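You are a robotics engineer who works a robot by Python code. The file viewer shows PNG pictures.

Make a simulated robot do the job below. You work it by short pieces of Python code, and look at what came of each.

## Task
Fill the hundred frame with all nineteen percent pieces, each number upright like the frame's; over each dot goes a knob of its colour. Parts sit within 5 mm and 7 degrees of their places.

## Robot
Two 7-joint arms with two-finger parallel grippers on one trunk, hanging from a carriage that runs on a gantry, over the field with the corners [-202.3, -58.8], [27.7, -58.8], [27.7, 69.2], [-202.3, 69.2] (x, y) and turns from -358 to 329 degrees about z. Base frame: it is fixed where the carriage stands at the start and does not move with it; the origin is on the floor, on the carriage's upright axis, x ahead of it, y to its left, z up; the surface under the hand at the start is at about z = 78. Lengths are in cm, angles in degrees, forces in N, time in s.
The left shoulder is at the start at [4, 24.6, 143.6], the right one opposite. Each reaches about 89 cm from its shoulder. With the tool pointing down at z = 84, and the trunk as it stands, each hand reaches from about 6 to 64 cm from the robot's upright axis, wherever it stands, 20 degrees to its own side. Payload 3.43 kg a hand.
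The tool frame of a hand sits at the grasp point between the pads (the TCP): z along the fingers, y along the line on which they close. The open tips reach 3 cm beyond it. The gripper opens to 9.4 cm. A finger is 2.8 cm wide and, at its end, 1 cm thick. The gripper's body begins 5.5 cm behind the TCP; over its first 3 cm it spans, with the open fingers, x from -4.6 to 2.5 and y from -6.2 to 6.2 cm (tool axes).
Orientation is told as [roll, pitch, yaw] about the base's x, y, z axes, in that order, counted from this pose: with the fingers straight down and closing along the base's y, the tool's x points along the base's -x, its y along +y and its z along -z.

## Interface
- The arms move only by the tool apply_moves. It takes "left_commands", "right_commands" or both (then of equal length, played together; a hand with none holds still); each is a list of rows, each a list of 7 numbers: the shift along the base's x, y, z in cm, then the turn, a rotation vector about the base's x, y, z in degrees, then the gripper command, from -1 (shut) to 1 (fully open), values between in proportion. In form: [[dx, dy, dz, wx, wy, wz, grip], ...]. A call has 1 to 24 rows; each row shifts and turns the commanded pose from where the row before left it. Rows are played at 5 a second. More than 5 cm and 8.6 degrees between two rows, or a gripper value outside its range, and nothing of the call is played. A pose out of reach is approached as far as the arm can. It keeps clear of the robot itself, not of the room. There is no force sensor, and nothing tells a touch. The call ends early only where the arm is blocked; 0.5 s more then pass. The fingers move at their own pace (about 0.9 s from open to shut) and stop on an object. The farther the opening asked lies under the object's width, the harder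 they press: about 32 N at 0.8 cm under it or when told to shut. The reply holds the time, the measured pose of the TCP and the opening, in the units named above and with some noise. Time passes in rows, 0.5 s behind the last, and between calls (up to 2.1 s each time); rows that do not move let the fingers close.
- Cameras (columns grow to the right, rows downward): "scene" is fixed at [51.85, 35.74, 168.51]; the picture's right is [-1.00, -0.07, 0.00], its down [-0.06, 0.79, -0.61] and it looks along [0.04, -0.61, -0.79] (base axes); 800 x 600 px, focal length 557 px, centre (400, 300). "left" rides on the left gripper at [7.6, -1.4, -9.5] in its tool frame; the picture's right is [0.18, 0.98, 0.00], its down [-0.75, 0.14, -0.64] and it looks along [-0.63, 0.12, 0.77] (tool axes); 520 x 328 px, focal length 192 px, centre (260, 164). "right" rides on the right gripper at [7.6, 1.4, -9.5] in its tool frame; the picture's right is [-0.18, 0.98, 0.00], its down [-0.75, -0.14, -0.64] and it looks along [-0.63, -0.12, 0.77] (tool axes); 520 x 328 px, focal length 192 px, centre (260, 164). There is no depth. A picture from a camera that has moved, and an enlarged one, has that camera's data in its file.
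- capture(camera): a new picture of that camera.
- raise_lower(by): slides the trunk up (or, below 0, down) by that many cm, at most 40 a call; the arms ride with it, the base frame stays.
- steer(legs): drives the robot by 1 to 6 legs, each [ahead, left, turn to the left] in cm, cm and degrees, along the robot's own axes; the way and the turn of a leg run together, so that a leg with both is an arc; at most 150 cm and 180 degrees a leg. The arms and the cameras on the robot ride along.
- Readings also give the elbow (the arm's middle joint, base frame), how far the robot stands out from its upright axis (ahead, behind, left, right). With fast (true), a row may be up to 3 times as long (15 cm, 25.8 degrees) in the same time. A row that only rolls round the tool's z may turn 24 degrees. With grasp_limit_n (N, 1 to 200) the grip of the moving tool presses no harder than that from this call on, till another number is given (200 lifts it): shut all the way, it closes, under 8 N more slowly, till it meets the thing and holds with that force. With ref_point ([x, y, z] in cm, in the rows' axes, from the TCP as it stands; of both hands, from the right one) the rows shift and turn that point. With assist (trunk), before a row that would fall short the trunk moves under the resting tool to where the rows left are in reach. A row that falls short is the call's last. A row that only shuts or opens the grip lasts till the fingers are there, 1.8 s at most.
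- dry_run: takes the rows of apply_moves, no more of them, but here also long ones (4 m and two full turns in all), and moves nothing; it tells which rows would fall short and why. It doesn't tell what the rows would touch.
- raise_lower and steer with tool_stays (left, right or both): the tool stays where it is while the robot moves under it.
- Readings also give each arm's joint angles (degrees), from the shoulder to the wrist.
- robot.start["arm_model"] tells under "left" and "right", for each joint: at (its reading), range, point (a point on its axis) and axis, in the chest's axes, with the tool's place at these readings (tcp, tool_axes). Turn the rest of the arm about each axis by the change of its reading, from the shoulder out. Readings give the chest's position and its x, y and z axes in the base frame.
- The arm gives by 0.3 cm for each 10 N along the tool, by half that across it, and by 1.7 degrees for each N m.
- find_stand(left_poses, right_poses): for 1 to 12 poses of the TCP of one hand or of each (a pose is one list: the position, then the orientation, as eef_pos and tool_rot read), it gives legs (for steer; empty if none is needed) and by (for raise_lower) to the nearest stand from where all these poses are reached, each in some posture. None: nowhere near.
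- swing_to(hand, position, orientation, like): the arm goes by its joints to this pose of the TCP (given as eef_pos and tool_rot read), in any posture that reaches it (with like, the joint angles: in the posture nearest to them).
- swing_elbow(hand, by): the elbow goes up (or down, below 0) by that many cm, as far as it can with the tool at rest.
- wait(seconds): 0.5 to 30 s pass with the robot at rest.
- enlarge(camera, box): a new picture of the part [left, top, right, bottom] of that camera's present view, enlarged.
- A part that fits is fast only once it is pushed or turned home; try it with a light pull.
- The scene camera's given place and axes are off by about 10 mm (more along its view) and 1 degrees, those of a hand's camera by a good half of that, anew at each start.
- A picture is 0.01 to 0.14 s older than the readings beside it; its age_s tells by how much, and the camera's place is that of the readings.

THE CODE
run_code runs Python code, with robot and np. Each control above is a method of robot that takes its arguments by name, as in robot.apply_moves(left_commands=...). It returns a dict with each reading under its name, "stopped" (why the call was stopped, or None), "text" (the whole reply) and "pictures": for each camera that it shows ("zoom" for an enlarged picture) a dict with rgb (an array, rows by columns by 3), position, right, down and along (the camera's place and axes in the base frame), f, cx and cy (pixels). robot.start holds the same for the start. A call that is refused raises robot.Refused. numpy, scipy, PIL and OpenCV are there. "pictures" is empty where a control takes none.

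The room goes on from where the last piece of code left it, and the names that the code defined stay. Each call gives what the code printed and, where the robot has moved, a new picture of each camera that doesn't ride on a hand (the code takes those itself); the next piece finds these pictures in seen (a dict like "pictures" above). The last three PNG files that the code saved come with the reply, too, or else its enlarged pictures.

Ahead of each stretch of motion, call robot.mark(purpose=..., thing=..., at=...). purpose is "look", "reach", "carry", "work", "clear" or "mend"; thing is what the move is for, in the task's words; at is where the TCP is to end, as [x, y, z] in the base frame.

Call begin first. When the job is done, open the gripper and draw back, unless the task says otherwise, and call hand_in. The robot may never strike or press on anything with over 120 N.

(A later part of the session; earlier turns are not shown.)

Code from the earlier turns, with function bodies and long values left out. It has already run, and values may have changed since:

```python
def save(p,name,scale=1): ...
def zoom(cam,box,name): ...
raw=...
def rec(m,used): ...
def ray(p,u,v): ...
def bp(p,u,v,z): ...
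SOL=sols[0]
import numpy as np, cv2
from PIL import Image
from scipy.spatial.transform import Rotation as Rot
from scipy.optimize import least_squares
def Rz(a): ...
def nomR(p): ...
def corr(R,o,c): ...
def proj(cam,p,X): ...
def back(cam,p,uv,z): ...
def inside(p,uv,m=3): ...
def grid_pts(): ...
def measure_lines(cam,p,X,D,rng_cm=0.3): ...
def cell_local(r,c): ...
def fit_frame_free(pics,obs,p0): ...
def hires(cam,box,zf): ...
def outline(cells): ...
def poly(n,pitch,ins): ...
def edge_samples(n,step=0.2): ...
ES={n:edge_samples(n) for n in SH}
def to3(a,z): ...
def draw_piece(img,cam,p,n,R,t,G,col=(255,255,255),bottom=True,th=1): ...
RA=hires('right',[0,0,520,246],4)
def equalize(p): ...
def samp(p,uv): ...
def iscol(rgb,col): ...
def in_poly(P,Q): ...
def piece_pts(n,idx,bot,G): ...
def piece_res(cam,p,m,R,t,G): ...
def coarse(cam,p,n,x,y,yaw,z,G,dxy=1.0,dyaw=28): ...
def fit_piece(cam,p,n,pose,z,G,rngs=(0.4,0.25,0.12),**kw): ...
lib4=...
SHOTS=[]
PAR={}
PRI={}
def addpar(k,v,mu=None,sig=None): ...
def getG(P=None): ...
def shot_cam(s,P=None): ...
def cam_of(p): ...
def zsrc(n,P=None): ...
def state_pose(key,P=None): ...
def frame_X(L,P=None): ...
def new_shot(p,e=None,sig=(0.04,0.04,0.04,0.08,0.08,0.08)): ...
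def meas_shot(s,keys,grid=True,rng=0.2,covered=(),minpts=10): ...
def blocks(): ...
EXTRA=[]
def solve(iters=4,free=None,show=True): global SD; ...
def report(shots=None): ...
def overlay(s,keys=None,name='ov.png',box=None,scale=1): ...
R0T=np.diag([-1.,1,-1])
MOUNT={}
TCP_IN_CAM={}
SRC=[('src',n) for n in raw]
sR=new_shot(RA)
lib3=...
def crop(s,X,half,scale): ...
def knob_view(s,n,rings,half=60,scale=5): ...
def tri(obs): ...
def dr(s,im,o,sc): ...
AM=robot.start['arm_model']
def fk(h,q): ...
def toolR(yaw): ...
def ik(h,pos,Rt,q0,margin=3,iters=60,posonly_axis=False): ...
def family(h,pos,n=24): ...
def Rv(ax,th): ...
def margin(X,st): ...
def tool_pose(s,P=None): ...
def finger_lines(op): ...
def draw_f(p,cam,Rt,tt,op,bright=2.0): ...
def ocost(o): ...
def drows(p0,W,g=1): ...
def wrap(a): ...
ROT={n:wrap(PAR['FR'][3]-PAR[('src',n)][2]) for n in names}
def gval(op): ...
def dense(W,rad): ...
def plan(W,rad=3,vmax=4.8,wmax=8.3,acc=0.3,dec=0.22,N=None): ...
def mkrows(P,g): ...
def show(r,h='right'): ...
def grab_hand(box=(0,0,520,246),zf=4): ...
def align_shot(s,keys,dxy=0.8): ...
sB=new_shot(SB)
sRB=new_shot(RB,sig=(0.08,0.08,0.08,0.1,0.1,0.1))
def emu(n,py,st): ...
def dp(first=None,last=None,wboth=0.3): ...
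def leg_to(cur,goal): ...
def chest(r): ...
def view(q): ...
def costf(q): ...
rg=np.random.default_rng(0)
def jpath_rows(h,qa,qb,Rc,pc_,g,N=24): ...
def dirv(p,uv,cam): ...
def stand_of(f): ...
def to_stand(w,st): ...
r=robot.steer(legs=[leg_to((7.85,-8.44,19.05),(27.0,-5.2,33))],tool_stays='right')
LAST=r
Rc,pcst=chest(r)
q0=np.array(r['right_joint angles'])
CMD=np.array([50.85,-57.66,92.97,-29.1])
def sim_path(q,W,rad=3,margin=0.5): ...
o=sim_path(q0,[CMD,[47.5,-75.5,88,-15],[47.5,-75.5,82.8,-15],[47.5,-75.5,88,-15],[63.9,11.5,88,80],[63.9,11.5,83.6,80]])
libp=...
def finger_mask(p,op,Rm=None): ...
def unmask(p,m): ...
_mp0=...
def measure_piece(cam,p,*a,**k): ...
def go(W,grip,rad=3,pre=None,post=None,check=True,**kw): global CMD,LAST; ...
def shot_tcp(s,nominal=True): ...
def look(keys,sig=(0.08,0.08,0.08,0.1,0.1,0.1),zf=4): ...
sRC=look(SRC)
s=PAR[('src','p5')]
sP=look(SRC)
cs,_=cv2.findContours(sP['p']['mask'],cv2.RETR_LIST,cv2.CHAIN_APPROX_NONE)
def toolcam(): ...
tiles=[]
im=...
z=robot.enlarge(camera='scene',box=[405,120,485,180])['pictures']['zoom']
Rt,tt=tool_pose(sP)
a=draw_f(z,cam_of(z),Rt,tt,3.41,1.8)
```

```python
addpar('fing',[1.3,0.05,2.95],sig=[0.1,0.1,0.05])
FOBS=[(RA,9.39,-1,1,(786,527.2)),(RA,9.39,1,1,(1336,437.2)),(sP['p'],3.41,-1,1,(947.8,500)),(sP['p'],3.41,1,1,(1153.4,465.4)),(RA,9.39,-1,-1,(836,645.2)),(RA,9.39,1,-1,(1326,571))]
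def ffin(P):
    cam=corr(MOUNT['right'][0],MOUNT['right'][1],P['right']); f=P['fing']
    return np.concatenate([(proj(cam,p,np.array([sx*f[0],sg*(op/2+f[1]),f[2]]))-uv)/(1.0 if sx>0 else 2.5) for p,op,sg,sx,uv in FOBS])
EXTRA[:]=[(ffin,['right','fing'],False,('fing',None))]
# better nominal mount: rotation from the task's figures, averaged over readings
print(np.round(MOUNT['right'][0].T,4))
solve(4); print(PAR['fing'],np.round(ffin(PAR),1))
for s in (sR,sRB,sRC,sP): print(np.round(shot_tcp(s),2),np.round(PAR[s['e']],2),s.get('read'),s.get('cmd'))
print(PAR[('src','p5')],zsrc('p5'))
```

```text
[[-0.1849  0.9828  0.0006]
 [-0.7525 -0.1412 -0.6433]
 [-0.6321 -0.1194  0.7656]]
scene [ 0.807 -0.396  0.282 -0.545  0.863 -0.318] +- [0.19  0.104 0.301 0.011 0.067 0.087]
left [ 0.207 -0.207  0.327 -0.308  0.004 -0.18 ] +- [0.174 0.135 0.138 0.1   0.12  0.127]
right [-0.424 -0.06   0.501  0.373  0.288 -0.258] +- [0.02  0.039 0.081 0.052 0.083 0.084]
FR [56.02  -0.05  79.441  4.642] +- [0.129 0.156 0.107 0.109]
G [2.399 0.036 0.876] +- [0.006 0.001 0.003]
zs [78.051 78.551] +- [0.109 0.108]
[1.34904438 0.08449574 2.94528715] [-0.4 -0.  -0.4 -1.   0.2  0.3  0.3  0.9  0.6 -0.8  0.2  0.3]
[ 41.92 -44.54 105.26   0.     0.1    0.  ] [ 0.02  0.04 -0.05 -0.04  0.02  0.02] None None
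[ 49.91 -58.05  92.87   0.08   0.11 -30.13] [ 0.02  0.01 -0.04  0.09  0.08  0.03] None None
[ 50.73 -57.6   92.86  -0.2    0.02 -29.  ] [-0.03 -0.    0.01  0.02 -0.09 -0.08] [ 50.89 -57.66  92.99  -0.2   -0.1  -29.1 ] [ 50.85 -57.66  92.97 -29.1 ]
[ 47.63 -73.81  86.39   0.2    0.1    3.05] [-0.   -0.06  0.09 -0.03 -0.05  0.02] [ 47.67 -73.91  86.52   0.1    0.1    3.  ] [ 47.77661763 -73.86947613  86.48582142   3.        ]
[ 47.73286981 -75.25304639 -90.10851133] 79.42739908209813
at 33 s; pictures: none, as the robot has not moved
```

```python
libq=r'''
GH=3.3   # TCP above a piece's top face
def descend_close(n,s,op=3.4,yaw=None):
    tr=shot_tcp(s,False); x=PAR[('src',n)]
    off=CMD[:3]-tr[:3]; tgt=np.array([x[0],x[1],zsrc(n)+GH])+off; yw=CMD[3] if yaw is None else yaw
    print('cmd-true',np.round(off,2))
    robot.mark(purpose='reach',thing=label(n),at=[float(v) for v in tgt])
    W=[np.r_[tgt+[0,0,1.6],yw],np.r_[tgt,yw]] if np.linalg.norm((tgt-CMD[:3])[:2])>0.4 else [np.r_[tgt,yw]]
    return go(W,op,rad=1.2,vmax=2.0,dec=0.3,acc=0.5,post=[[0,0,0,0,0,0,-1.]])
def label(n): return '%s %s%% piece'%(raw[n][0],n[1])
def fit_held(p,n,x0,sig=(1,1,0.5,3,3,10),rngs=(0.3,0.15,0.1),use_front=True,use_bottom=True):
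    """pose of the held piece in the tool frame turned upright (z up): x,y,z,rx,ry,yaw"""
    Rm,om=toolcam(); cam=(R0T@Rm,R0T@om); G=getG(); x=np.array(x0,float); x0=np.array(x0,float)
    def pose(v): return Rot.from_rotvec(np.radians([v[3],v[4],0])).as_matrix()@Rz(v[5]),v[:3]
    for rng in rngs:
        m=measure_piece(cam,p,n,*pose(x),G,rng,use_bottom=use_bottom,use_front=use_front)
        w=np.ones(len(m['idx']))
        for it in range(4):
            f=lambda v:piece_res(cam,p,m,*pose(v),G)/np.hypot(0.7,0.012*m['sc'])
            r=least_squares(lambda v:np.r_[f(v)*np.sqrt(w),(v-x0)/np.array(sig)],x); x=r.x; w=1/(1+(f(x)/1.5)**2)
    sd=np.sqrt(np.diag(np.linalg.inv(r.jac.T@r.jac)))
    return dict(x=x,sd=sd,m=m,res=np.median(np.abs(f(x))),R=pose(x)[0],t=x[:3],cam=cam)
def held_overlay(p,n,h,img=None):
    img=p['rgb'].copy() if img is None else img
    draw_piece(img,h['cam'],p,n,h['R'],h['t'],getG(),bottom=False,col=(255,255,0))
    for u in h['m']['uv']: cv2.circle(img,(int(u[0]),int(u[1])),2,(0,0,0),-1)
    return img
_fm0=globals().get('_fm0',finger_mask)
def finger_mask(p,op):
    M=_fm0(p,op)
    hsv=cv2.cvtColor(cv2.GaussianBlur(p['rgb'],(0,0),1.5).astype(np.float32)/255,cv2.COLOR_RGB2HSV)
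    dark=((hsv[...,2]<0.42)&(hsv[...,1]<0.47)&(((hsv[...,0]>225)&(hsv[...,0]<300))|(hsv[...,1]<0.2)))|(hsv[...,2]<0.1)
    D=cv2.morphologyEx((dark&(M>0)).astype(np.uint8),cv2.MORPH_OPEN,np.ones((7,7),np.uint8))
    return cv2.dilate(D,cv2.getStructuringElement(cv2.MORPH_ELLIPSE,(25,25)))
'''
exec(libq)
descend_close('p5',sP)
sG=look([k for k in SRC if k[1]!='p5']); print(np.round(shot_tcp(sG,False),2),np.round(PAR[sG['e']],2))
tr=shot_tcp(sG,False)
h=fit_held(sG['p'],'p5',[0,0,-GH,0,0,PAR[('src','p5')][2]-tr[5]]); print(np.round(h['x'],3),np.round(h['sd'],3),h['res'],len(h['m']['idx']))
im=held_overlay(sG['p'],'p5',h); cs,_=cv2.findContours(sG['p']['mask'],cv2.RETR_LIST,cv2.CHAIN_APPROX_NONE); cv2.drawContours(im,cs,-1,(0,255,0),1)
save(dict(rgb=im[200:850,600:1600]),'ovR.png')
```

```text
cmd-true [0.15 0.   0.01]
6 rows; cmd [ 47.89 -75.25  82.74   3.  ]
t 34.9 stopped None pos [47.9, -75.17, 82.6] rot [-0.4, 0.0, 2.9] op 1.21 q [-28.8, 60.9, -113.1, 34.8, 48.7, 10.1, 149.2] el [51.16, -52.55, 126.73] chest [26.85, -5.19, 143.02]
[ 47.84 -75.25  82.52  -0.46   0.14   2.92] [-0.05 -0.15 -0.05 -0.06  0.05  0.01]
[ -0.109   0.003  -3.062   0.513   1.725 -93.355] [0.009 0.011 0.022 0.38  0.314 0.168] 0.45322440544130344 51
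at 35 s; pictures: scene, ovR.png
```

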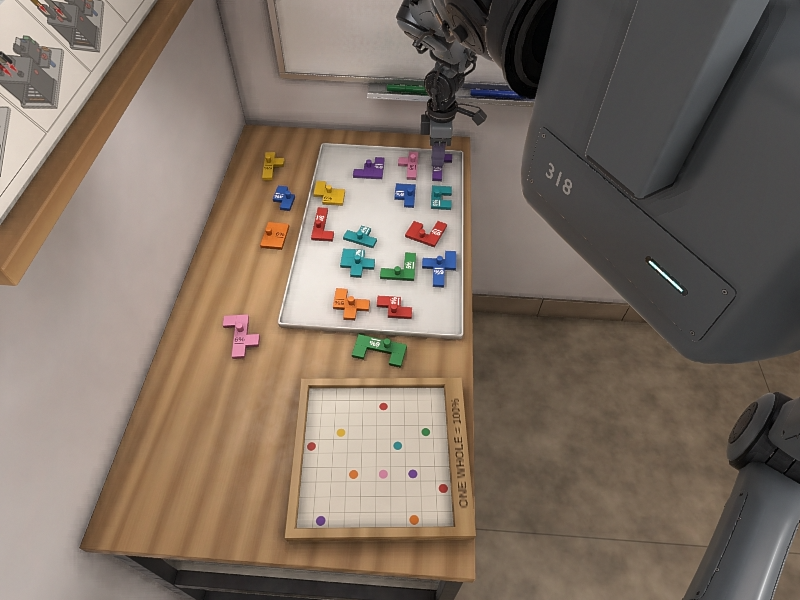

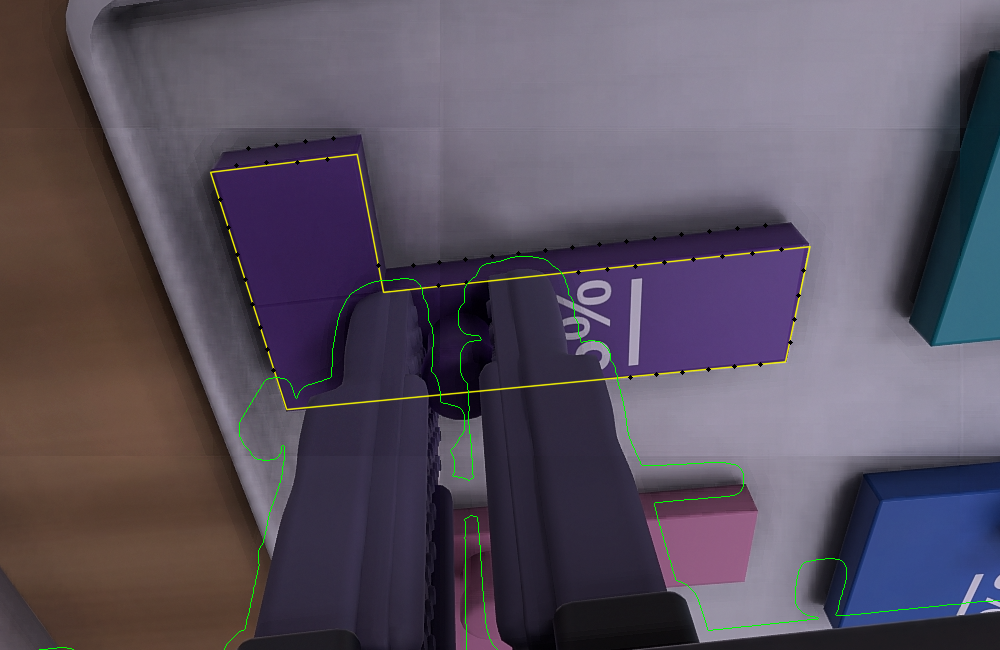

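```python
z1=robot.enlarge(camera='right',box=[330,95,417,150])['pictures']['zoom']; z2=robot.enlarge(camera='right',box=[195,75,282,130])['pictures']['zoom']
z3=robot.enlarge(camera='right',box=[385,50,472,105])['pictures']['zoom']; z4=robot.enlarge(camera='right',box=[370,95,457,150])['pictures']['zoom']
save(dict(rgb=np.clip(np.vstack([np.hstack([z2['rgb'],z1['rgb']]),np.hstack([z3['rgb'],z4['rgb']])])*1.4,0,255)),'f1.png',1.5)
```

```text
at 35 s; pictures: f1.png
```

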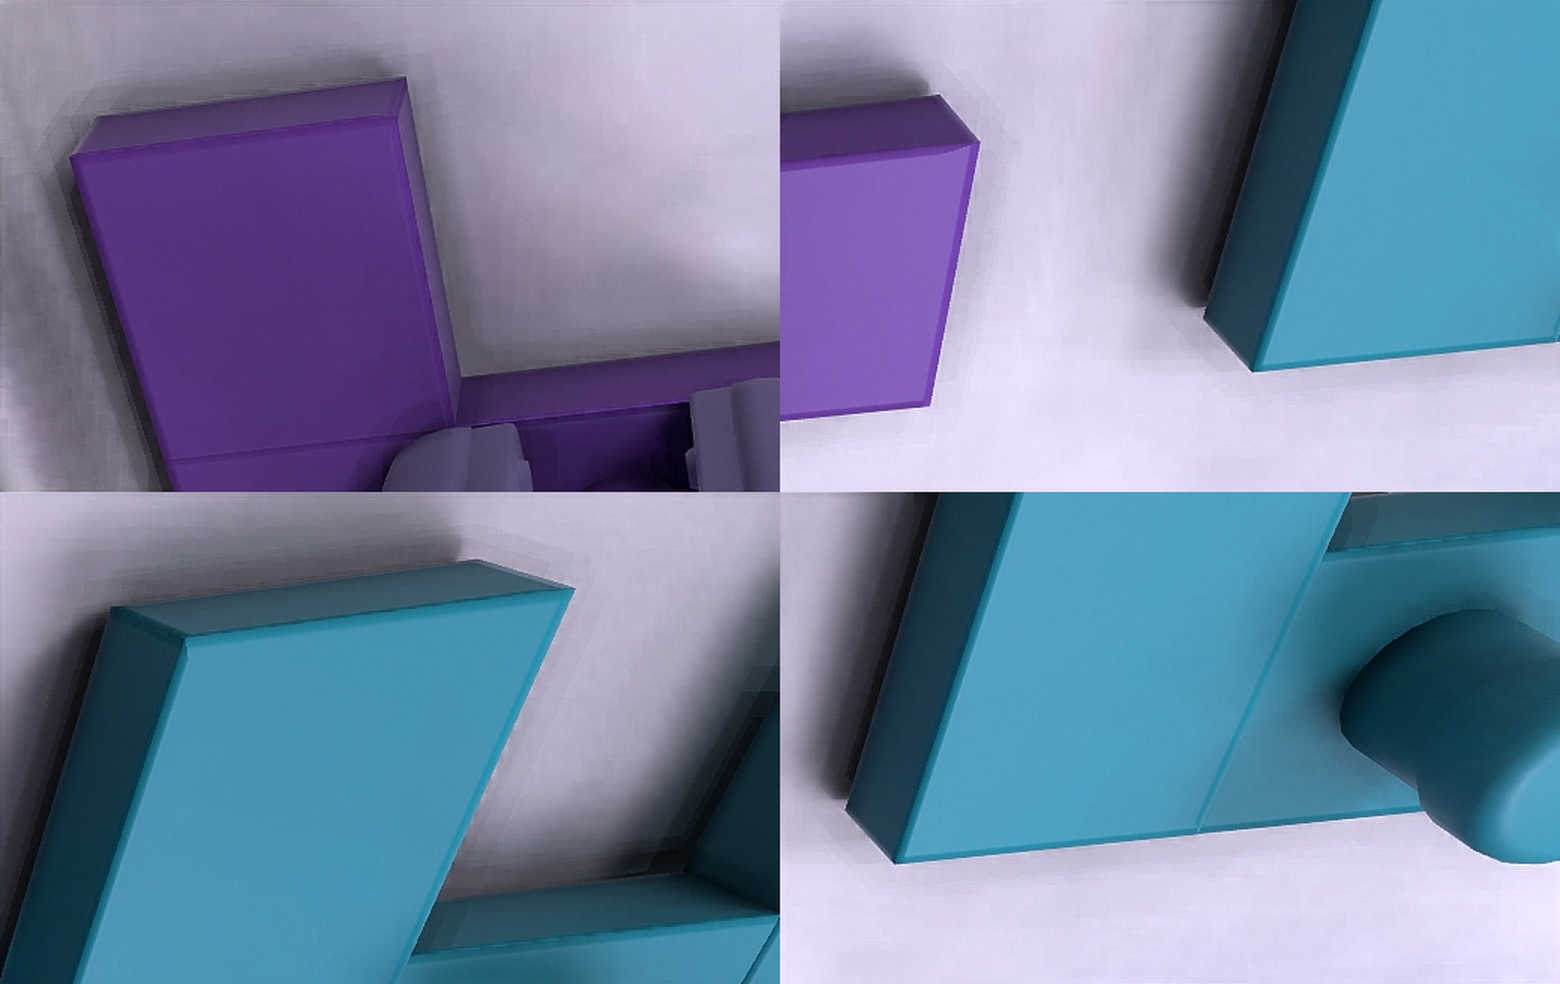

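```python
lib3=lib3.replace("g=np.linalg.norm(gaussian_filter1d(prof,sg,axis=1,order=1,mode='nearest'),axis=2)*sg*2.5","gv=gaussian_filter1d(prof,sg,axis=1,order=1,mode='nearest'); g=np.linalg.norm(gv-0.65*gv.mean(2,keepdims=True),axis=2)*sg*2.5")
lib3=lib3.replace("use_bottom=True,use_front=True,occl=None","use_bottom=True,use_front=False,occl=None").replace("valid&(g>8)","valid&(g>5)").replace("ib=np.where(side>0.12)[0]","ib=np.where(side>0.08)[0]").replace("(hsv[...,2]>0.15)","(hsv[...,2]>0.1)")
lib3=lib3.replace("def edge_samples","def edge_samples_")
exec(lib3); _mp0=measure_piece
def measure_piece(cam,p,*a,**k): return unmask(p,_mp0(cam,p,*a,**k))
exec(libq.replace("use_front=True,use_bottom=True","use_front=False,use_bottom=True"))
for s in SHOTS:
    if s['p']['cam']=='right': s['p']['mask']=finger_mask(s['p'],9.39 if s is sR else 1.21 if s is sG else 3.41)
    ks=[k for k in SRC if not (s is sG and k[1]=='p5') and not (s is sB and k[1] in('k5','p5'))]
    meas_shot(s,ks,rng=0.12)
solve(4); report()
tr=shot_tcp(sG,False); print(np.round(tr,2))
h=fit_held(sG['p'],'p5',[0,0,-GH,0,0,PAR[('src','p5')][2]-tr[5]]); print(np.round(h['x'],3),np.round(h['sd'],3),h['res'],len(h['m']['idx']))
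Rt,tt=tool_pose(sG); Ru=Rt@R0T; R_,t_=state_pose(('src','p5')); print((t_-tt)@Ru,np.degrees(Rot.from_matrix(Ru.T@R_@Rz(-h['x'][5])).as_rotvec()))
```

```text
scene [ 0.843 -0.48   0.437 -0.563  0.856 -0.333] +- [0.182 0.095 0.265 0.014 0.063 0.081]
left [ 0.121 -0.22   0.309 -0.303  0.027 -0.191] +- [0.16  0.133 0.136 0.101 0.117 0.124]
right [-0.425 -0.062  0.496  0.362  0.289 -0.264] +- [0.019 0.039 0.081 0.047 0.077 0.08 ]
FR [55.989 -0.127 79.503  4.66 ] +- [0.123 0.14  0.096 0.102]
G [2.395 0.041 0.894] +- [0.005 0.001 0.004]
zs [78.096 78.594] +- [0.097 0.097]
0 scene  grid:308/0.1 y5:24/0.1 b4:19/0.0 o6:37/0.1 k6:30/0.2 g6:18/0.1 p6:34/0.9 k5:27/0.1 p5:23/0.3 b5:29/0.1 t5:37/0.1 y6:35/0.1 r5:33/0.1 t4:32/0.1 r6:55/0.1 t6:39/0.1 g5:35/0.2 b6:32/0.1 o5:40/0.1 r4:10/0.1
1 left [-0.    0.   -0.01 -0.   -0.02  0.01] grid:344/0.1 o6:40/0.0 g6:28/0.1 t6:26/0.1 o5:25/0.2 r4:35/0.1
2 right [ 0.04  0.03 -0.06 -0.02  0.02  0.03] grid:185/0.1 p5:47/0.1 k5:34/0.2 t5:40/0.1 r6:61/0.1 b6:60/0.3 g5:25/0.2 t4:30/0.1 t6:43/0.1 r5:49/0.1 o6:24/0.1 g6:19/0.2 b5:11/0.0 y6:13/0.1
3 scene  grid:360/0.1 y5:27/0.1 b4:20/0.1 o6:39/0.1 k6:30/0.2 g6:36/0.1 p6:36/0.9 b5:29/0.1 t5:37/0.1 y6:34/0.1 r5:34/0.1 t4:30/0.1 r6:52/0.1 t6:38/0.1 g5:41/0.2 b6:43/0.1 o5:40/0.1 r4:37/0.1
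4 right [ 0.01  0.02 -0.02  0.08  0.06  0.02] o6:33/0.2 p6:24/0.2 p5:51/0.2 b5:30/0.1 t5:49/0.1 r5:49/0.1 t4:31/0.1 r6:40/0.1 t6:36/0.2 g5:20/0.1
5 right [-0.03  0.01  0.02  0.01 -0.11 -0.08] p6:24/0.3 k5:20/0.1 p5:38/0.1 b5:26/0.1 t5:47/0.1 r5:47/0.1 t4:32/0.1 r6:35/0.1 t6:39/0.2 g5:21/0.2 o6:33/0.2
6 right [ 0.01 -0.01  0.11 -0.03 -0.   -0.  ] k5:16/0.2 p5:38/0.1 b5:28/0.1 t5:37/0.1 r6:32/0.2 t4:34/0.2 t6:20/0.1
7 right [-0.02 -0.07 -0.05 -0.03 -0.01  0.03] b5:25/0.1 t5:30/0.1 t4:12/0.2
[ 47.87 -75.17  82.52  -0.43   0.07   2.95]
[ -0.13   -0.025  -3.04    1.112  -0.414 -92.746] [0.01  0.016 0.025 0.515 0.753 0.234] 0.17925161558793892 40
[-0.14046179 -0.00942299 -3.03322949] [ 0.42956852 -0.0642062  -0.372797  ]
at 35 s; pictures: none, as the robot has not moved
```

```python
PRI['G']=(np.array([2.4,0.04,0.9]),np.array([0.002,0.002,0.003])); solve(3)
libr=r'''
PLACED=[]
def target(n,off=(0,0,0)):
    """knob's place on the top face, and yaw; off in frame axes (x,y,yaw)"""
    F=PAR['FR']; X=frame_X(cell_local(*SOL[n]))+Rz(F[3])@[off[0],off[1],PAR['G'][2]]
    return np.r_[X,F[3]+off[2]]
def hand_for(T,hx,yaw_near):
    yw=T[3]-hx[5]; yw+=360*round((yaw_near-yw)/360)
    return np.r_[T[:3]-Rz(yw)@hx[:3],yw]
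HOV=1.5; ZC=88.5
def carry(n,hx,off,bias=(0,0,0,0),via=None):
    H=hand_for(target(n,off),hx,CMD[3]+ROT[n])+np.array(bias)+[0,0,HOV,0]
    robot.mark(purpose='carry',thing=label(n),at=[float(H[0]),float(H[1]),float(H[2]-HOV)])
    W=[np.r_[CMD[:2],ZC,CMD[3]]]+(via or [])+[np.r_[H[:2],ZC,H[3]],H]
    return go(W,0,rad=[(3.4,7)]+[10]*len(via or [])+[(5,2.7)],vmax=4.93,wmax=8.45,acc=0.4,dec=0.25)
def live(excl=()):
    return [('dst',n) for n in PLACED if n not in excl]+[k for k in SRC if k[1] not in PLACED and k[1] not in excl]
def held_mask(p,n,hx):
    Rm,om=toolcam(); cam=(R0T@Rm,R0T@om); M=np.zeros(p['rgb'].shape[:2],np.uint8)
    for z in np.linspace(0,-0.9,5):
        uv=proj(cam,p,to3(poly(n,2.4,-0.1),z)@Rz(hx[5]).T+hx[:3]); cv2.fillPoly(M,[np.round(uv).astype(np.int32)],1)
    return M
def look_hover(n,hx):
    p=grab_hand(); fm=finger_mask(p,LAST['right_opening']); p['mask']=fm
    h=fit_held(p,n,np.r_[hx[:3],0,hx[4],hx[5]],sig=(0.3,0.05,0.1,0.3,0.4,3))
    p['mask']=np.maximum(fm,held_mask(p,n,h['x']))
    s=new_shot(p,sig=(0.08,0.08,0.08,0.1,0.1,0.1)); s['cmd']=CMD.copy(); s['read']=np.r_[LAST['right_eef_pos'],LAST['right_tool_rot']]; s['q']=np.array(LAST['right_joint angles'])
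    keys=live([n])
    for rng in (0.35,0.2,0.12):
        meas_shot(s,keys,rng=rng,covered=PLACED); mask_grid(s); solve(3,free=[s['e']],show=False)
    s['held']=h; return s
def mask_grid(s):
    if s['grid'] is None or 'mask' not in s['p']: return
    i,uv,nn=s['grid']; M=cv2.dilate(s['p']['mask'],np.ones((21,21),np.uint8)); u=uv.astype(int); ok=M[u[:,1],u[:,0]]==0
    s['grid']=(i[ok],uv[ok],nn[ok])
def held_world(s):
    Rt,tt=tool_pose(s); Ru=Rt@R0T; h=s['held']; return Ru@h['R'],tt+Ru@h['t']
def in_frame(n,R,t):
    """deviation from the nominal place: x,y,z,yaw,tilt x,tilt y (frame axes)"""
    F=PAR['FR']; T=target(n); e=Rot.from_matrix(Rz(F[3]).T@R).as_euler('xyz',degrees=True)
    return np.r_[(t-T[:3])@Rz(F[3]),e[2],e[0],e[1]]
def hover_view(s,n,name='ovR.png',box=(400,0,1800,900),scale=0.8):
    im=held_overlay(s['p'],n,s['held']); cam=shot_cam(s)
    for k in s['pcs']:
        draw_piece(im,cam,s['p'],k[1],*state_pose(k),getG(),bottom=False)
        for u in s['pcs'][k]['uv']: cv2.circle(im,(int(u[0]),int(u[1])),2,(0,0,0),-1)
    if s['grid'] is not None:
        for u in s['grid'][1]: cv2.circle(im,(int(u[0]),int(u[1])),2,(255,0,0),-1)
    save(dict(rgb=im[box[1]:box[3],box[0]:box[2]]),name,scale)
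'''
exec(libr)
tr=shot_tcp(sG,False); HX=fit_held(sG['p'],'p5',[0,0,-3.04,0,0,PAR[('src','p5')][2]-tr[5]],sig=(0.3,0.1,0.1,0.3,0.3,3))['x']; print(np.round(HX,3))
carry('p5',HX,(-0.15,-0.15,0),bias=(0.1,0,0,0))
sH=look_hover('p5',HX); solve(3); report([sH])
print('tcp',np.round(shot_tcp(sH,False),2),'held',np.round(sH['held']['x'],3),np.round(sH['held']['sd'],3),sH['held']['res'])
print('dev',np.round(in_frame('p5',*held_world(sH)),3)); hover_view(sH,'p5')
```

```text
scene [ 0.815 -0.413  0.211 -0.562  0.855 -0.334] +- [0.179 0.069 0.117 0.013 0.063 0.081]
left [ 0.24  -0.183  0.298 -0.304  0.029 -0.192] +- [0.102 0.127 0.136 0.101 0.117 0.124]
right [-0.425 -0.063  0.489  0.361  0.289 -0.265] +- [0.019 0.039 0.08  0.047 0.077 0.08 ]
FR [56.015 -0.006 79.465  4.661] +- [0.121 0.063 0.087 0.102]
G [2.4   0.042 0.898] +- [0.002 0.001 0.002]
zs [78.053 78.552] +- [0.087 0.087]
[ -0.129   0.004  -3.018   0.136   0.012 -93.178]
23 rows; cmd [63.46 11.41 84.88 97.84]
t 40.0 stopped None pos [63.31, 11.42, 84.75] rot [-0.1, -0.1, 98.1] op 0.0 q [45.8, 17.1, -84.1, 74.0, -67.1, -37.3, 72.6] el [67.87, -15.43, 120.69] chest [26.9, -5.25, 143.63]
scene [ 0.97  -0.405  0.206 -0.561  0.806 -0.398] +- [0.092 0.066 0.094 0.013 0.039 0.05 ]
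left [ 0.249 -0.26   0.226 -0.303  0.079 -0.252] +- [0.093 0.105 0.109 0.101 0.106 0.108]
right [-0.439 -0.06   0.474  0.365  0.353 -0.332] +- [0.015 0.039 0.074 0.044 0.056 0.058]
FR [55.908  0.002 79.473  4.742] +- [0.059 0.048 0.083 0.062]
G [2.399 0.042 0.898] +- [0.002 0.001 0.002]
zs [78.061 78.561] +- [0.084 0.083]
8 right [ 0.05  0.01  0.03 -0.01  0.    0.1 ] grid:90/0.0
tcp [63.27 11.52 84.72 -0.14  0.06 98.08] held [ -0.121   0.004  -3.018  -0.002   0.012 -92.813] [0.049 0.05  0.099 0.3   0.4   2.15 ] 0.08825793745861894
dev [-0.096 -0.05   1.331  0.528 -0.065 -0.145]
at 40 s; pictures: scene, ovR.png
```

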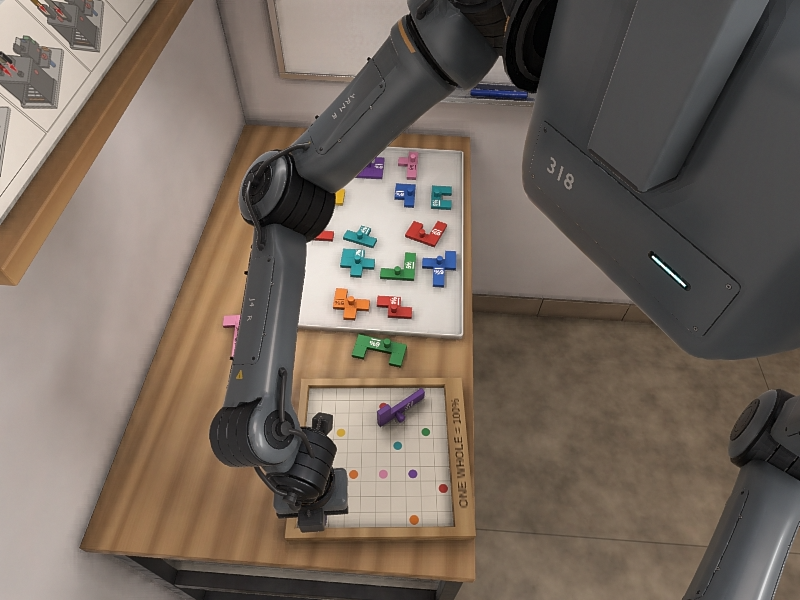

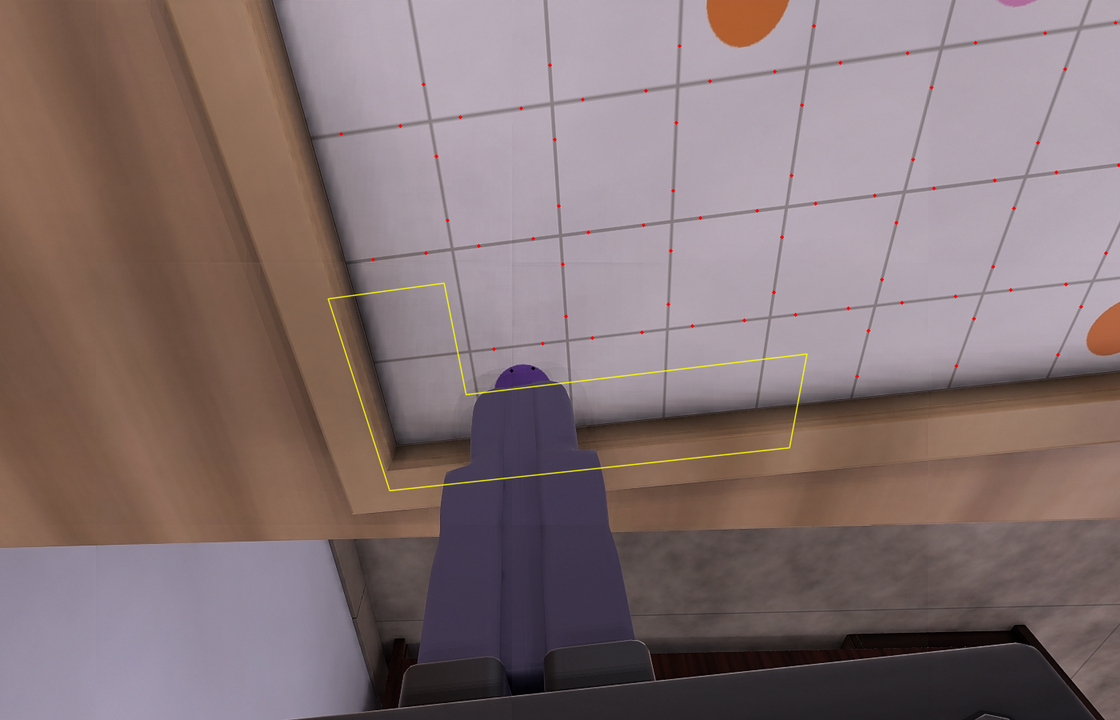

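```python
zA=robot.enlarge(camera='scene',box=[335,360,468,460])['pictures']['zoom']; zA['cam']='scene'; save(zA,'f1.png')
pR=robot.capture(camera='right')['pictures']['right']; save(pR,'f2.png',2)
print(LAST['text'])
```

```text
clock: 40.0
left_eef_pos: [28.48, 39.04, 92.17]
left_tool_rot: [0.1, 0.1, 63.7]
left_opening: 9.39
left_joint angles: [-23.7, -8.2, 20.5, 119.3, 11.7, -94.5, -3.8]
left_elbow: [9.56, 8.16, 111.63]
right_eef_pos: [63.31, 11.42, 84.75]
right_tool_rot: [-0.1, -0.1, 98.1]
right_opening: 0.0
right_joint angles: [45.8, 17.1, -84.1, 74.0, -67.1, -37.3, 72.6]
right_elbow: [67.87, -15.43, 120.69]
right joints allow a turn about the tool's z of: [260.0, -280.0]
trunk travel left (down, up): [-58.9, 19.2]
robot x, y, heading: [26.74, -5.22, 33.6]
stands out: [49.6, 14.1, 42.0, 39.0]
chest position: [26.9, -5.25, 143.63]
chest axes: [[0.8309, 0.5564, 0.0], [-0.5564, 0.8309, -0.0001], [0.0, 0.0001, 1.0]]
at 40 s; pictures: f1.png, f2.png
```

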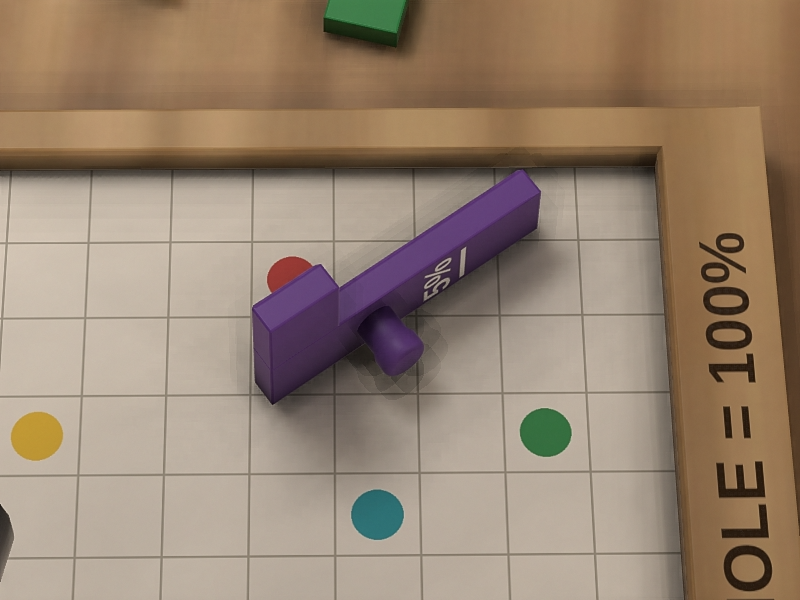

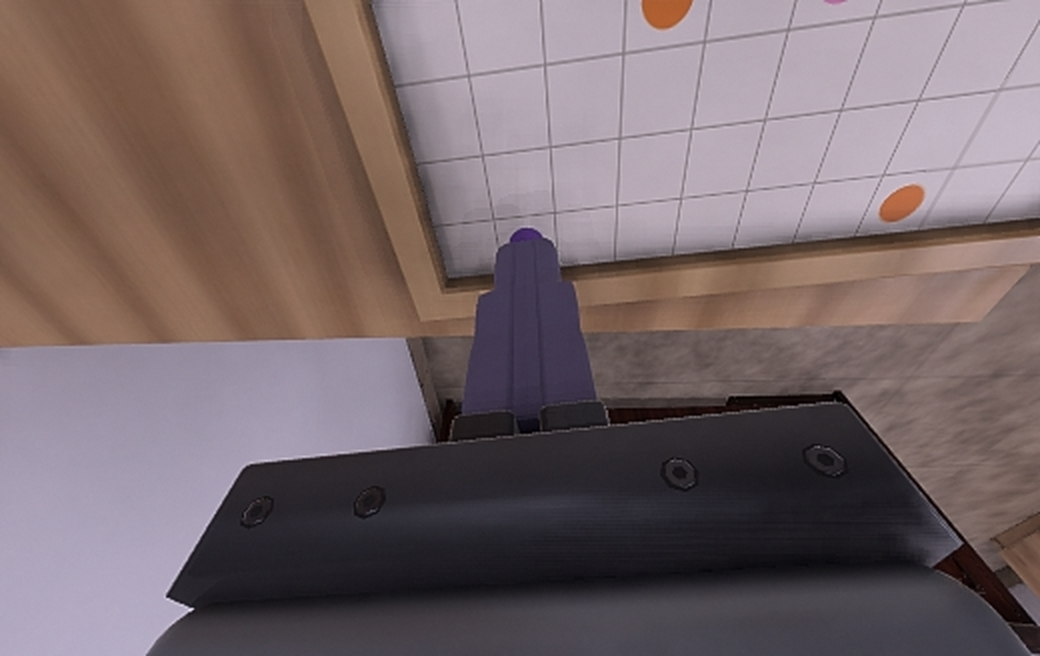

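```python
# drop the false held-piece fit; keep the grid view
cz=cam_of(zA)
def stand_pose(v):
    xh=Rz(v[2])@[1,0,0]; yh=np.array([0,0,-1.]); R=np.array([xh,yh,np.cross(xh,yh)]).T
    return R,np.array([v[0],v[1],PAR['FR'][2]+1.16])
obs=[((3.56,-3.56,-.9),(253,306)),((1.24,-3.56,-.9),(322,263)),((1.24,-3.56,0),(339,288)),((3.56,-3.56,0),(273,331)),((-5.96,-1.16,-.9),(522,170)),((-5.96,-1.16,0),(541,190)),((3.56,1.16,0),(273,404)),((-5.96,1.16,0),(538,229))]
f=lambda v:(proj(cz,zA,np.array([o[0] for o in obs])@stand_pose(v)[0].T+stand_pose(v)[1])-np.array([o[1] for o in obs])).ravel()
r_=least_squares(f,[53,-6,40]); ST=r_.x; print(ST,np.round(r_.fun,1)); R_,t_=stand_pose(ST); print('knob dir',R_[:,2])
F=PAR['FR']; tofr=lambda X:(np.asarray(X)-F[:3])@Rz(F[3])
# after toppling about the bottom edge of the underside
tf=t_-R_[:,2]*(0.9+1.16); Pf=to3(poly('p5',2.4,0.04),0)@Rz(ST[2]).T+tf
print('standing',np.round(tofr(to3(poly('p5',2.4,0.04),0)@R_.T+t_),2).tolist()); print('flat',np.round(tofr(Pf)[:,:2],2).tolist())
# other pieces still in place?
SC=equalize(hires('scene',[200,120,520,600],5)); sC=new_shot(SC); meas_shot(sC,live(['p5']),rng=0.12); report([sC]); SHOTS.pop()
```

```text
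[52.89922054 -6.81885141 40.05994727] [-0.6  1.4 -0.8 -0.4  1.1 -1.3 -1.9  0.9  1.1 -1.5  1.   1.1  0.3  0.4 -0.1 -0.9]
knob dir [-0.64358875  0.76537149  0.        ]
standing [[-8.43, -9.99, 0.0], [-8.43, -9.99, 2.32], [-2.55, -5.83, 2.32], [-2.55, -5.83, 4.72], [-0.66, -4.49, 4.72], [-0.66, -4.49, 0.0]]
flat [[-7.91, -10.73], [-6.56, -12.62], [-0.69, -8.46], [0.7, -10.42], [2.59, -9.08], [-0.14, -5.23]]
9 scene  grid:251/0.1 k6:23/0.3 g6:36/0.1 p6:20/0.9 k5:25/0.1 b5:29/0.1 t5:38/0.1 r5:13/0.2 t4:34/0.1 r6:55/0.1 t6:38/0.1 g5:42/0.2 b6:41/0.2 o5:38/0.1 r4:37/0.1
at 40 s; pictures: 544_zoom.png, 545_zoom.png, 546_zoom.png
```

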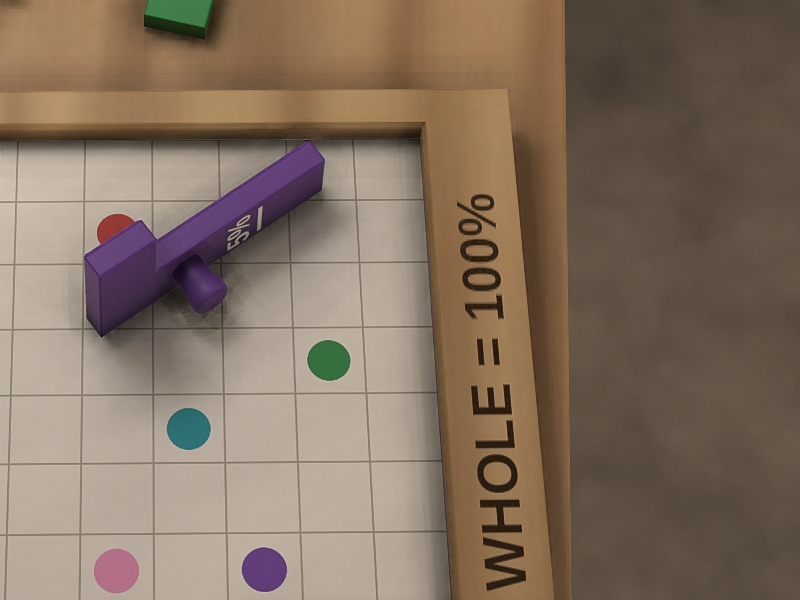

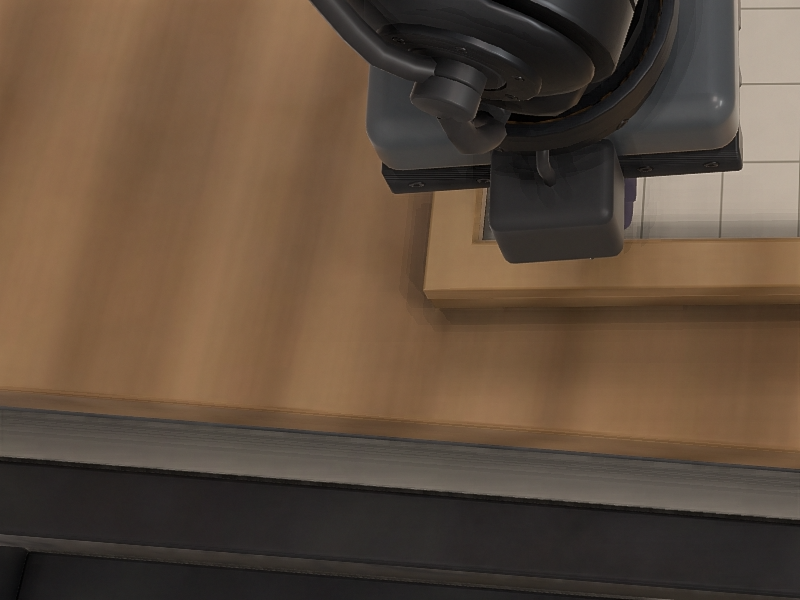

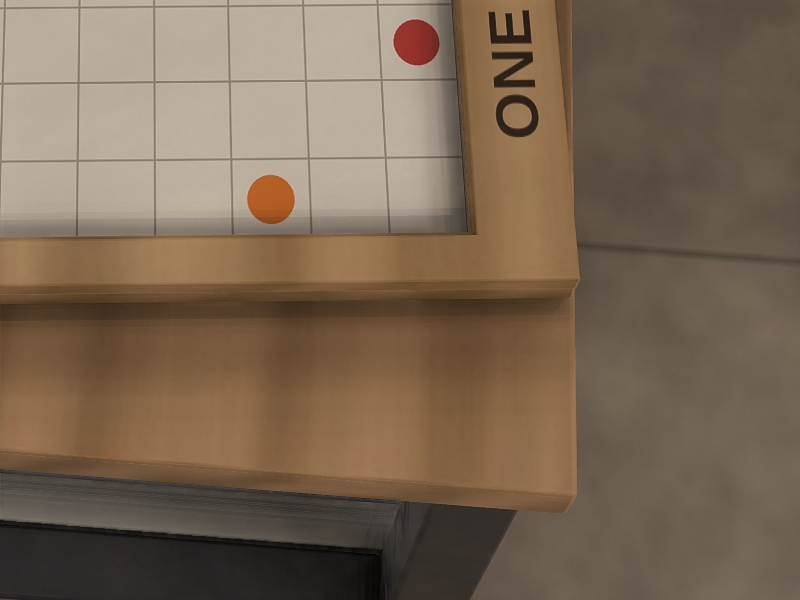

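```python
def tiny(): Image.new('RGB',(8,8)).save('tiny.png')
R_,t_=stand_pose(ST); dpush=-R_[:,2]; foot=t_+2.4*R_[:,0]; zp=PAR['FR'][2]+3.7+3+0.1
A0=np.r_[(foot-4.2*dpush)[:2],zp,130.]; A1=np.r_[(foot+0.8*dpush)[:2],zp,130.]
robot.mark(purpose='mend',thing='purple 5% piece, fallen on its edge',at=[float(v) for v in A1[:3]])
go([A0,A1],0,rad=[(3,1.8)],vmax=3.0,dec=0.07,acc=0.4)
zA=robot.enlarge(camera='scene',box=[335,360,468,460])['pictures']['zoom']; zA['cam']='scene'
pR=grab_hand(); save(dict(rgb=pR['rgb'][:900,400:1800]),'f2.png',0.7)
```

```text
16 rows; cmd [ 55.25  -5.89  86.27 130.  ]
t 43.5 stopped None pos [55.26, -5.77, 86.32] rot [-0.3, -0.2, 129.9] op 0.0 q [42.4, 40.9, -98.5, 109.9, -58.9, -46.3, 52.3] el [69.99, -29.98, 122.79] chest [26.77, -5.26, 143.61]
at 44 s; pictures: scene, f2.png
```

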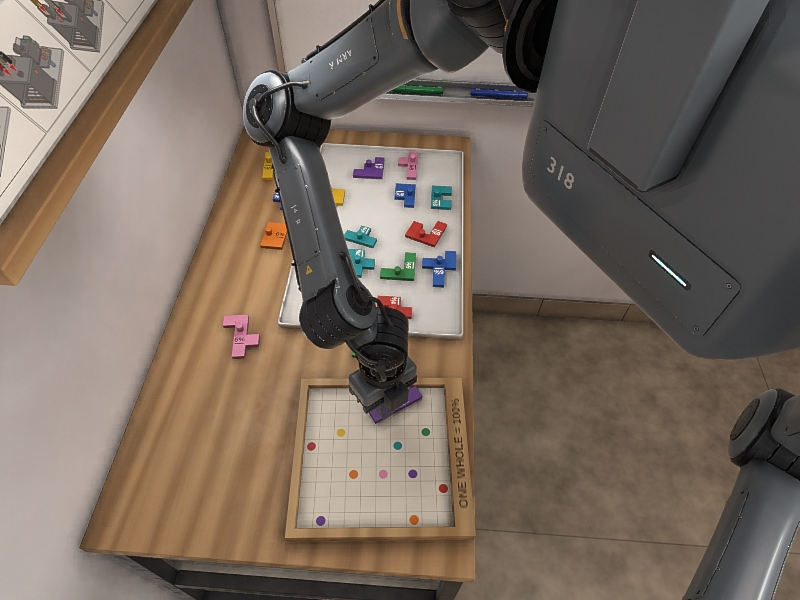

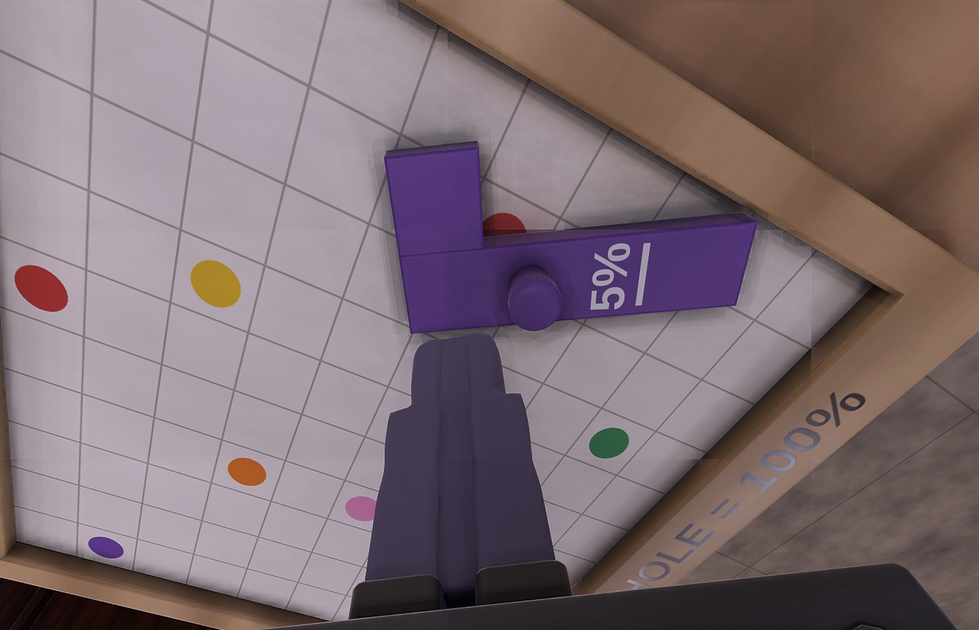

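```python
lib4=lib4.replace("use_bottom=(k[0]=='src')","use_bottom=(k[0]!='dst')")
_src=lib4[lib4.index('def meas_shot'):lib4.index('def blocks')]; exec(_src)
def add_hand_shot(p,keys,first=(0.35,0.2,0.12)):
    if 'mask' not in p: p['mask']=finger_mask(p,LAST['right_opening'])
    s=new_shot(p,sig=(0.08,0.08,0.08,0.1,0.1,0.1)); s['cmd']=CMD.copy(); s['read']=np.r_[LAST['right_eef_pos'],LAST['right_tool_rot']]; s['q']=np.array(LAST['right_joint angles'])
    for rng in first:
        meas_shot(s,keys,rng=rng,covered=PLACED); mask_grid(s); solve(3,free=[s['e']],show=False)
    return s
sM=add_hand_shot(pR,live(['p5'])); cam=shot_cam(sM); zt=PAR['FR'][2]+0.9
b=coarse(cam,pR,'p5',tf[0],tf[1],ST[2],zt,getG(),1.5,14); x,m,e=fit_piece(cam,pR,'p5',b[1:],zt,getG()); print(np.round(b,2),x,len(m['idx']),e)
addpar(('mid','p5'),x,sig=[5,5,20]); sM['pcs'][('mid','p5')]=m; solve(3); report([sM])
tr=shot_tcp(sM,False); print(np.round(tr,2)); Rt,tt=tool_pose(sM); Ru=Rt@R0T
h=fit_held(pR,'p5',np.r_[(np.r_[x[:2],zt]-tt)@Ru,0,0,x[2]-tr[5]],sig=(1,1,1,10,10,10)); sM['held']=h
R_,t_=held_world(sM); print(t_,zt,Rot.from_matrix(R_).as_euler('xyz',degrees=True),h['sd']); del sM['held']; tiny()
```

```text
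[ 0.9  54.13 -7.9  36.06] [54.18820564 -7.96076022 35.99633194] 34 0.021802931925616238
scene [ 0.991 -0.404  0.218 -0.559  0.801 -0.405] +- [0.082 0.065 0.087 0.013 0.038 0.048]
left [ 0.244 -0.273  0.218 -0.302  0.083 -0.258] +- [0.091 0.103 0.103 0.101 0.105 0.108]
right [-0.439 -0.058  0.47   0.375  0.351 -0.352] +- [0.014 0.038 0.07  0.04  0.053 0.056]
FR [55.892 -0.005 79.474  4.75 ] +- [0.049 0.043 0.08  0.06 ]
G [2.399 0.041 0.898] +- [0.002 0.001 0.002]
zs [78.063 78.562] +- [0.081 0.08 ]
9 right [ 0.04  0.03  0.02  0.   -0.1   0.05] grid:217/0.1 p5:34/1.1
[ 55.15  -5.76  86.22  -0.26  -0.09 129.84]
[54.17168381 -7.9601236  80.44992102] 80.37253631894038 [-4.27505351 -0.31179393 35.7824465 ] [0.01348376 0.00679728 0.04007889 0.45073757 1.19707691 0.13170583]
at 44 s; pictures: tiny.png
```

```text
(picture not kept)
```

```python
kn=t_+R_@[0,0,1.2]; tgt=np.array([kn[0]+0.1,kn[1]-0.1,t_[2]+3.4+0.08])
robot.mark(purpose='mend',thing='purple 5% piece',at=[float(v) for v in tgt])
P=plan([CMD,np.r_[tgt[:2],85.8,214.],np.r_[tgt,216.]],rad=0.5,vmax=2.0,acc=0.5,dec=0.3); n=len(P)-1
ops=np.minimum(3.4,np.arange(1,n+1)*0.9)
rows=mkrows(P,[gval(o) for o in ops])+[[0,0,0,0,0,0,-1.]]
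print(len(rows),robot.dry_run(right_commands=rows)['text'])
LAST=robot.apply_moves(right_commands=rows,grasp_limit_n=10); CMD=P[-1].copy(); show(LAST)
p1=grab_hand(); p1['mask']=finger_mask(p1,LAST['right_opening'])
h1=fit_held(p1,'p5',[0,0,-3.35,0,0,35.8-216],sig=(0.5,0.2,0.3,5,5,5),rngs=(0.5,0.3,0.15,0.1)); print(np.round(h1['x'],3),np.round(h1['sd'],3),h1['res'],len(h1['m']['idx']))
save(dict(rgb=held_overlay(p1,'p5',h1)[0:900,500:1700]),'f2.png',0.7)
```

```text
15 every row is in reach
t 48.8 stopped None pos [54.04, -7.94, 83.95] rot [-0.3, 0.0, -143.9] op 1.28 q [54.0, 37.4, -119.9, 109.5, -45.2, -42.5, -30.3] el [72.78, -26.22, 125.87] chest [26.75, -5.15, 143.53]
[   0.089   -0.012   -3.488    0.471    1.667 -180.709] [0.017 0.016 0.047 2.014 0.518 0.605] 0.12548968436615812 17
at 49 s; pictures: scene, f2.png
```

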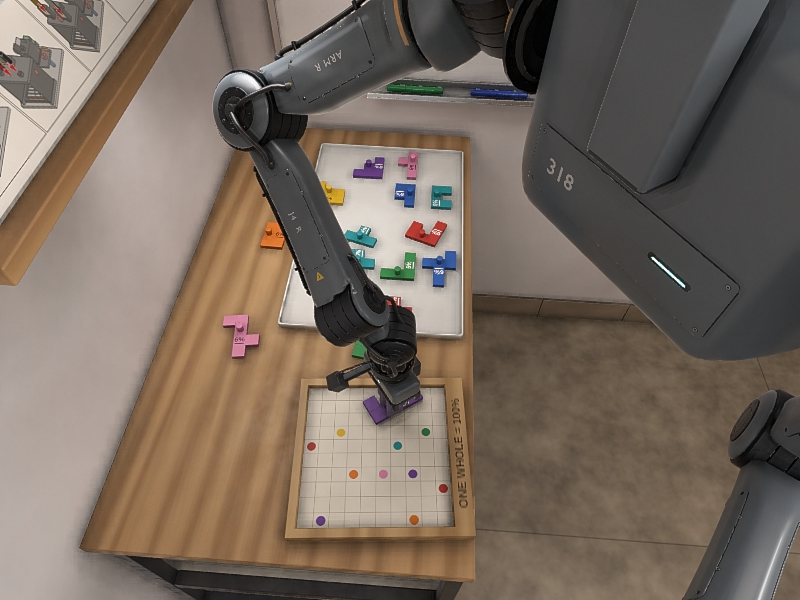

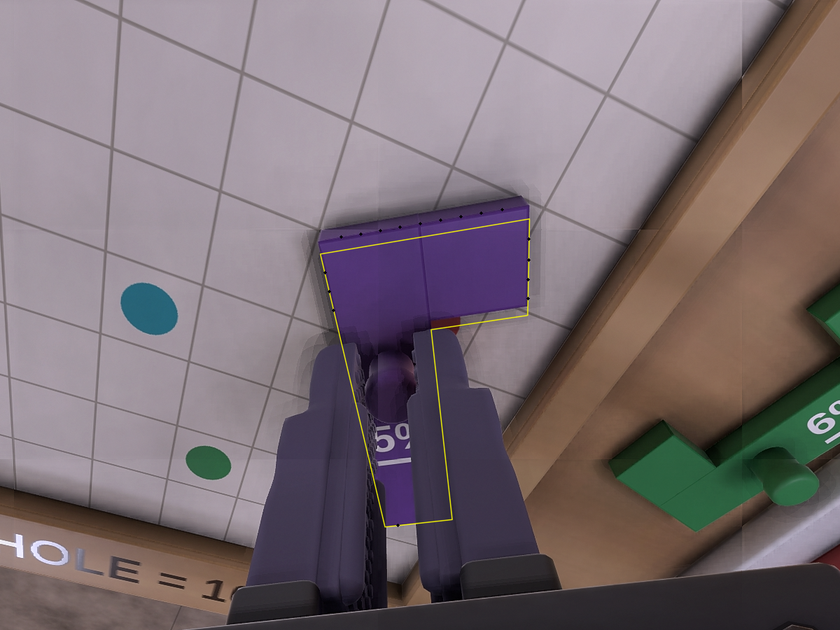

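```python
lib3=lib3.replace("(cd>0.07)|(~out&(cd>0.035))","((cd>0.07)&(col in('orange','yellow')))|(~out&(cd>0.035))")
exec(lib3); _mp0=measure_piece
def measure_piece(cam,p,*a,**k): return unmask(p,_mp0(cam,p,*a,**k))
def quick(n,x0,sig=(0.5,0.1,0.3,2,3,3)):
    p=equalize(hires('right',[130,0,390,246],4)); p['mask']=finger_mask(p,LAST['right_opening'])
    h=fit_held(p,n,x0,sig=sig,rngs=(0.4,0.25,0.15,0.1)); print(LAST['clock'],LAST['right_opening'],np.round(h['x'],3),np.round(h['sd'],2),round(h['res'],2),len(h['m']['idx'])); return p,h
x0=[-0.1,0,-3.45,0,0,-180.7]
p1,h1=quick('p5',x0)
robot.mark(purpose='mend',thing='purple 5% piece',at=[float(CMD[0]),float(CMD[1]),float(CMD[2]+2)])
go([CMD+[0,0,2,0]],0,vmax=1.5)
p2,h2=quick('p5',x0)
LAST=robot.wait(seconds=3); p3,h3=quick('p5',x0)
save(dict(rgb=np.hstack([held_overlay(p,'p5',h)[200:850,330:830] for p,h in ((p1,h1),(p2,h2),(p3,h3))])),'f2.png')
```

```text
48.8 1.28 [   0.088   -0.012   -3.488    0.354    1.671 -180.741] [0.01 0.01 0.04 1.46 0.42 0.47] 0.14 17
5 rows; cmd [ 54.21  -7.99  85.93 216.  ]
t 50.1 stopped None pos [53.99, -7.88, 85.88] rot [-0.3, 0.0, -143.9] op 1.28 q [55.4, 38.5, -118.8, 113.0, -48.9, -43.1, -27.2] el [73.16, -26.51, 126.2] chest [26.75, -5.14, 143.53]
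50.1 1.28 [  -0.161   -0.012   -3.418   -0.027    0.169 -180.867] [0.01 0.01 0.04 1.3  0.41 0.42] 0.1 21
53.1 1.28 [  -0.162   -0.013   -3.418   -0.025    0.157 -180.891] [0.01 0.01 0.04 1.31 0.42 0.42] 0.12 20
at 53 s; pictures: scene, f2.png
```

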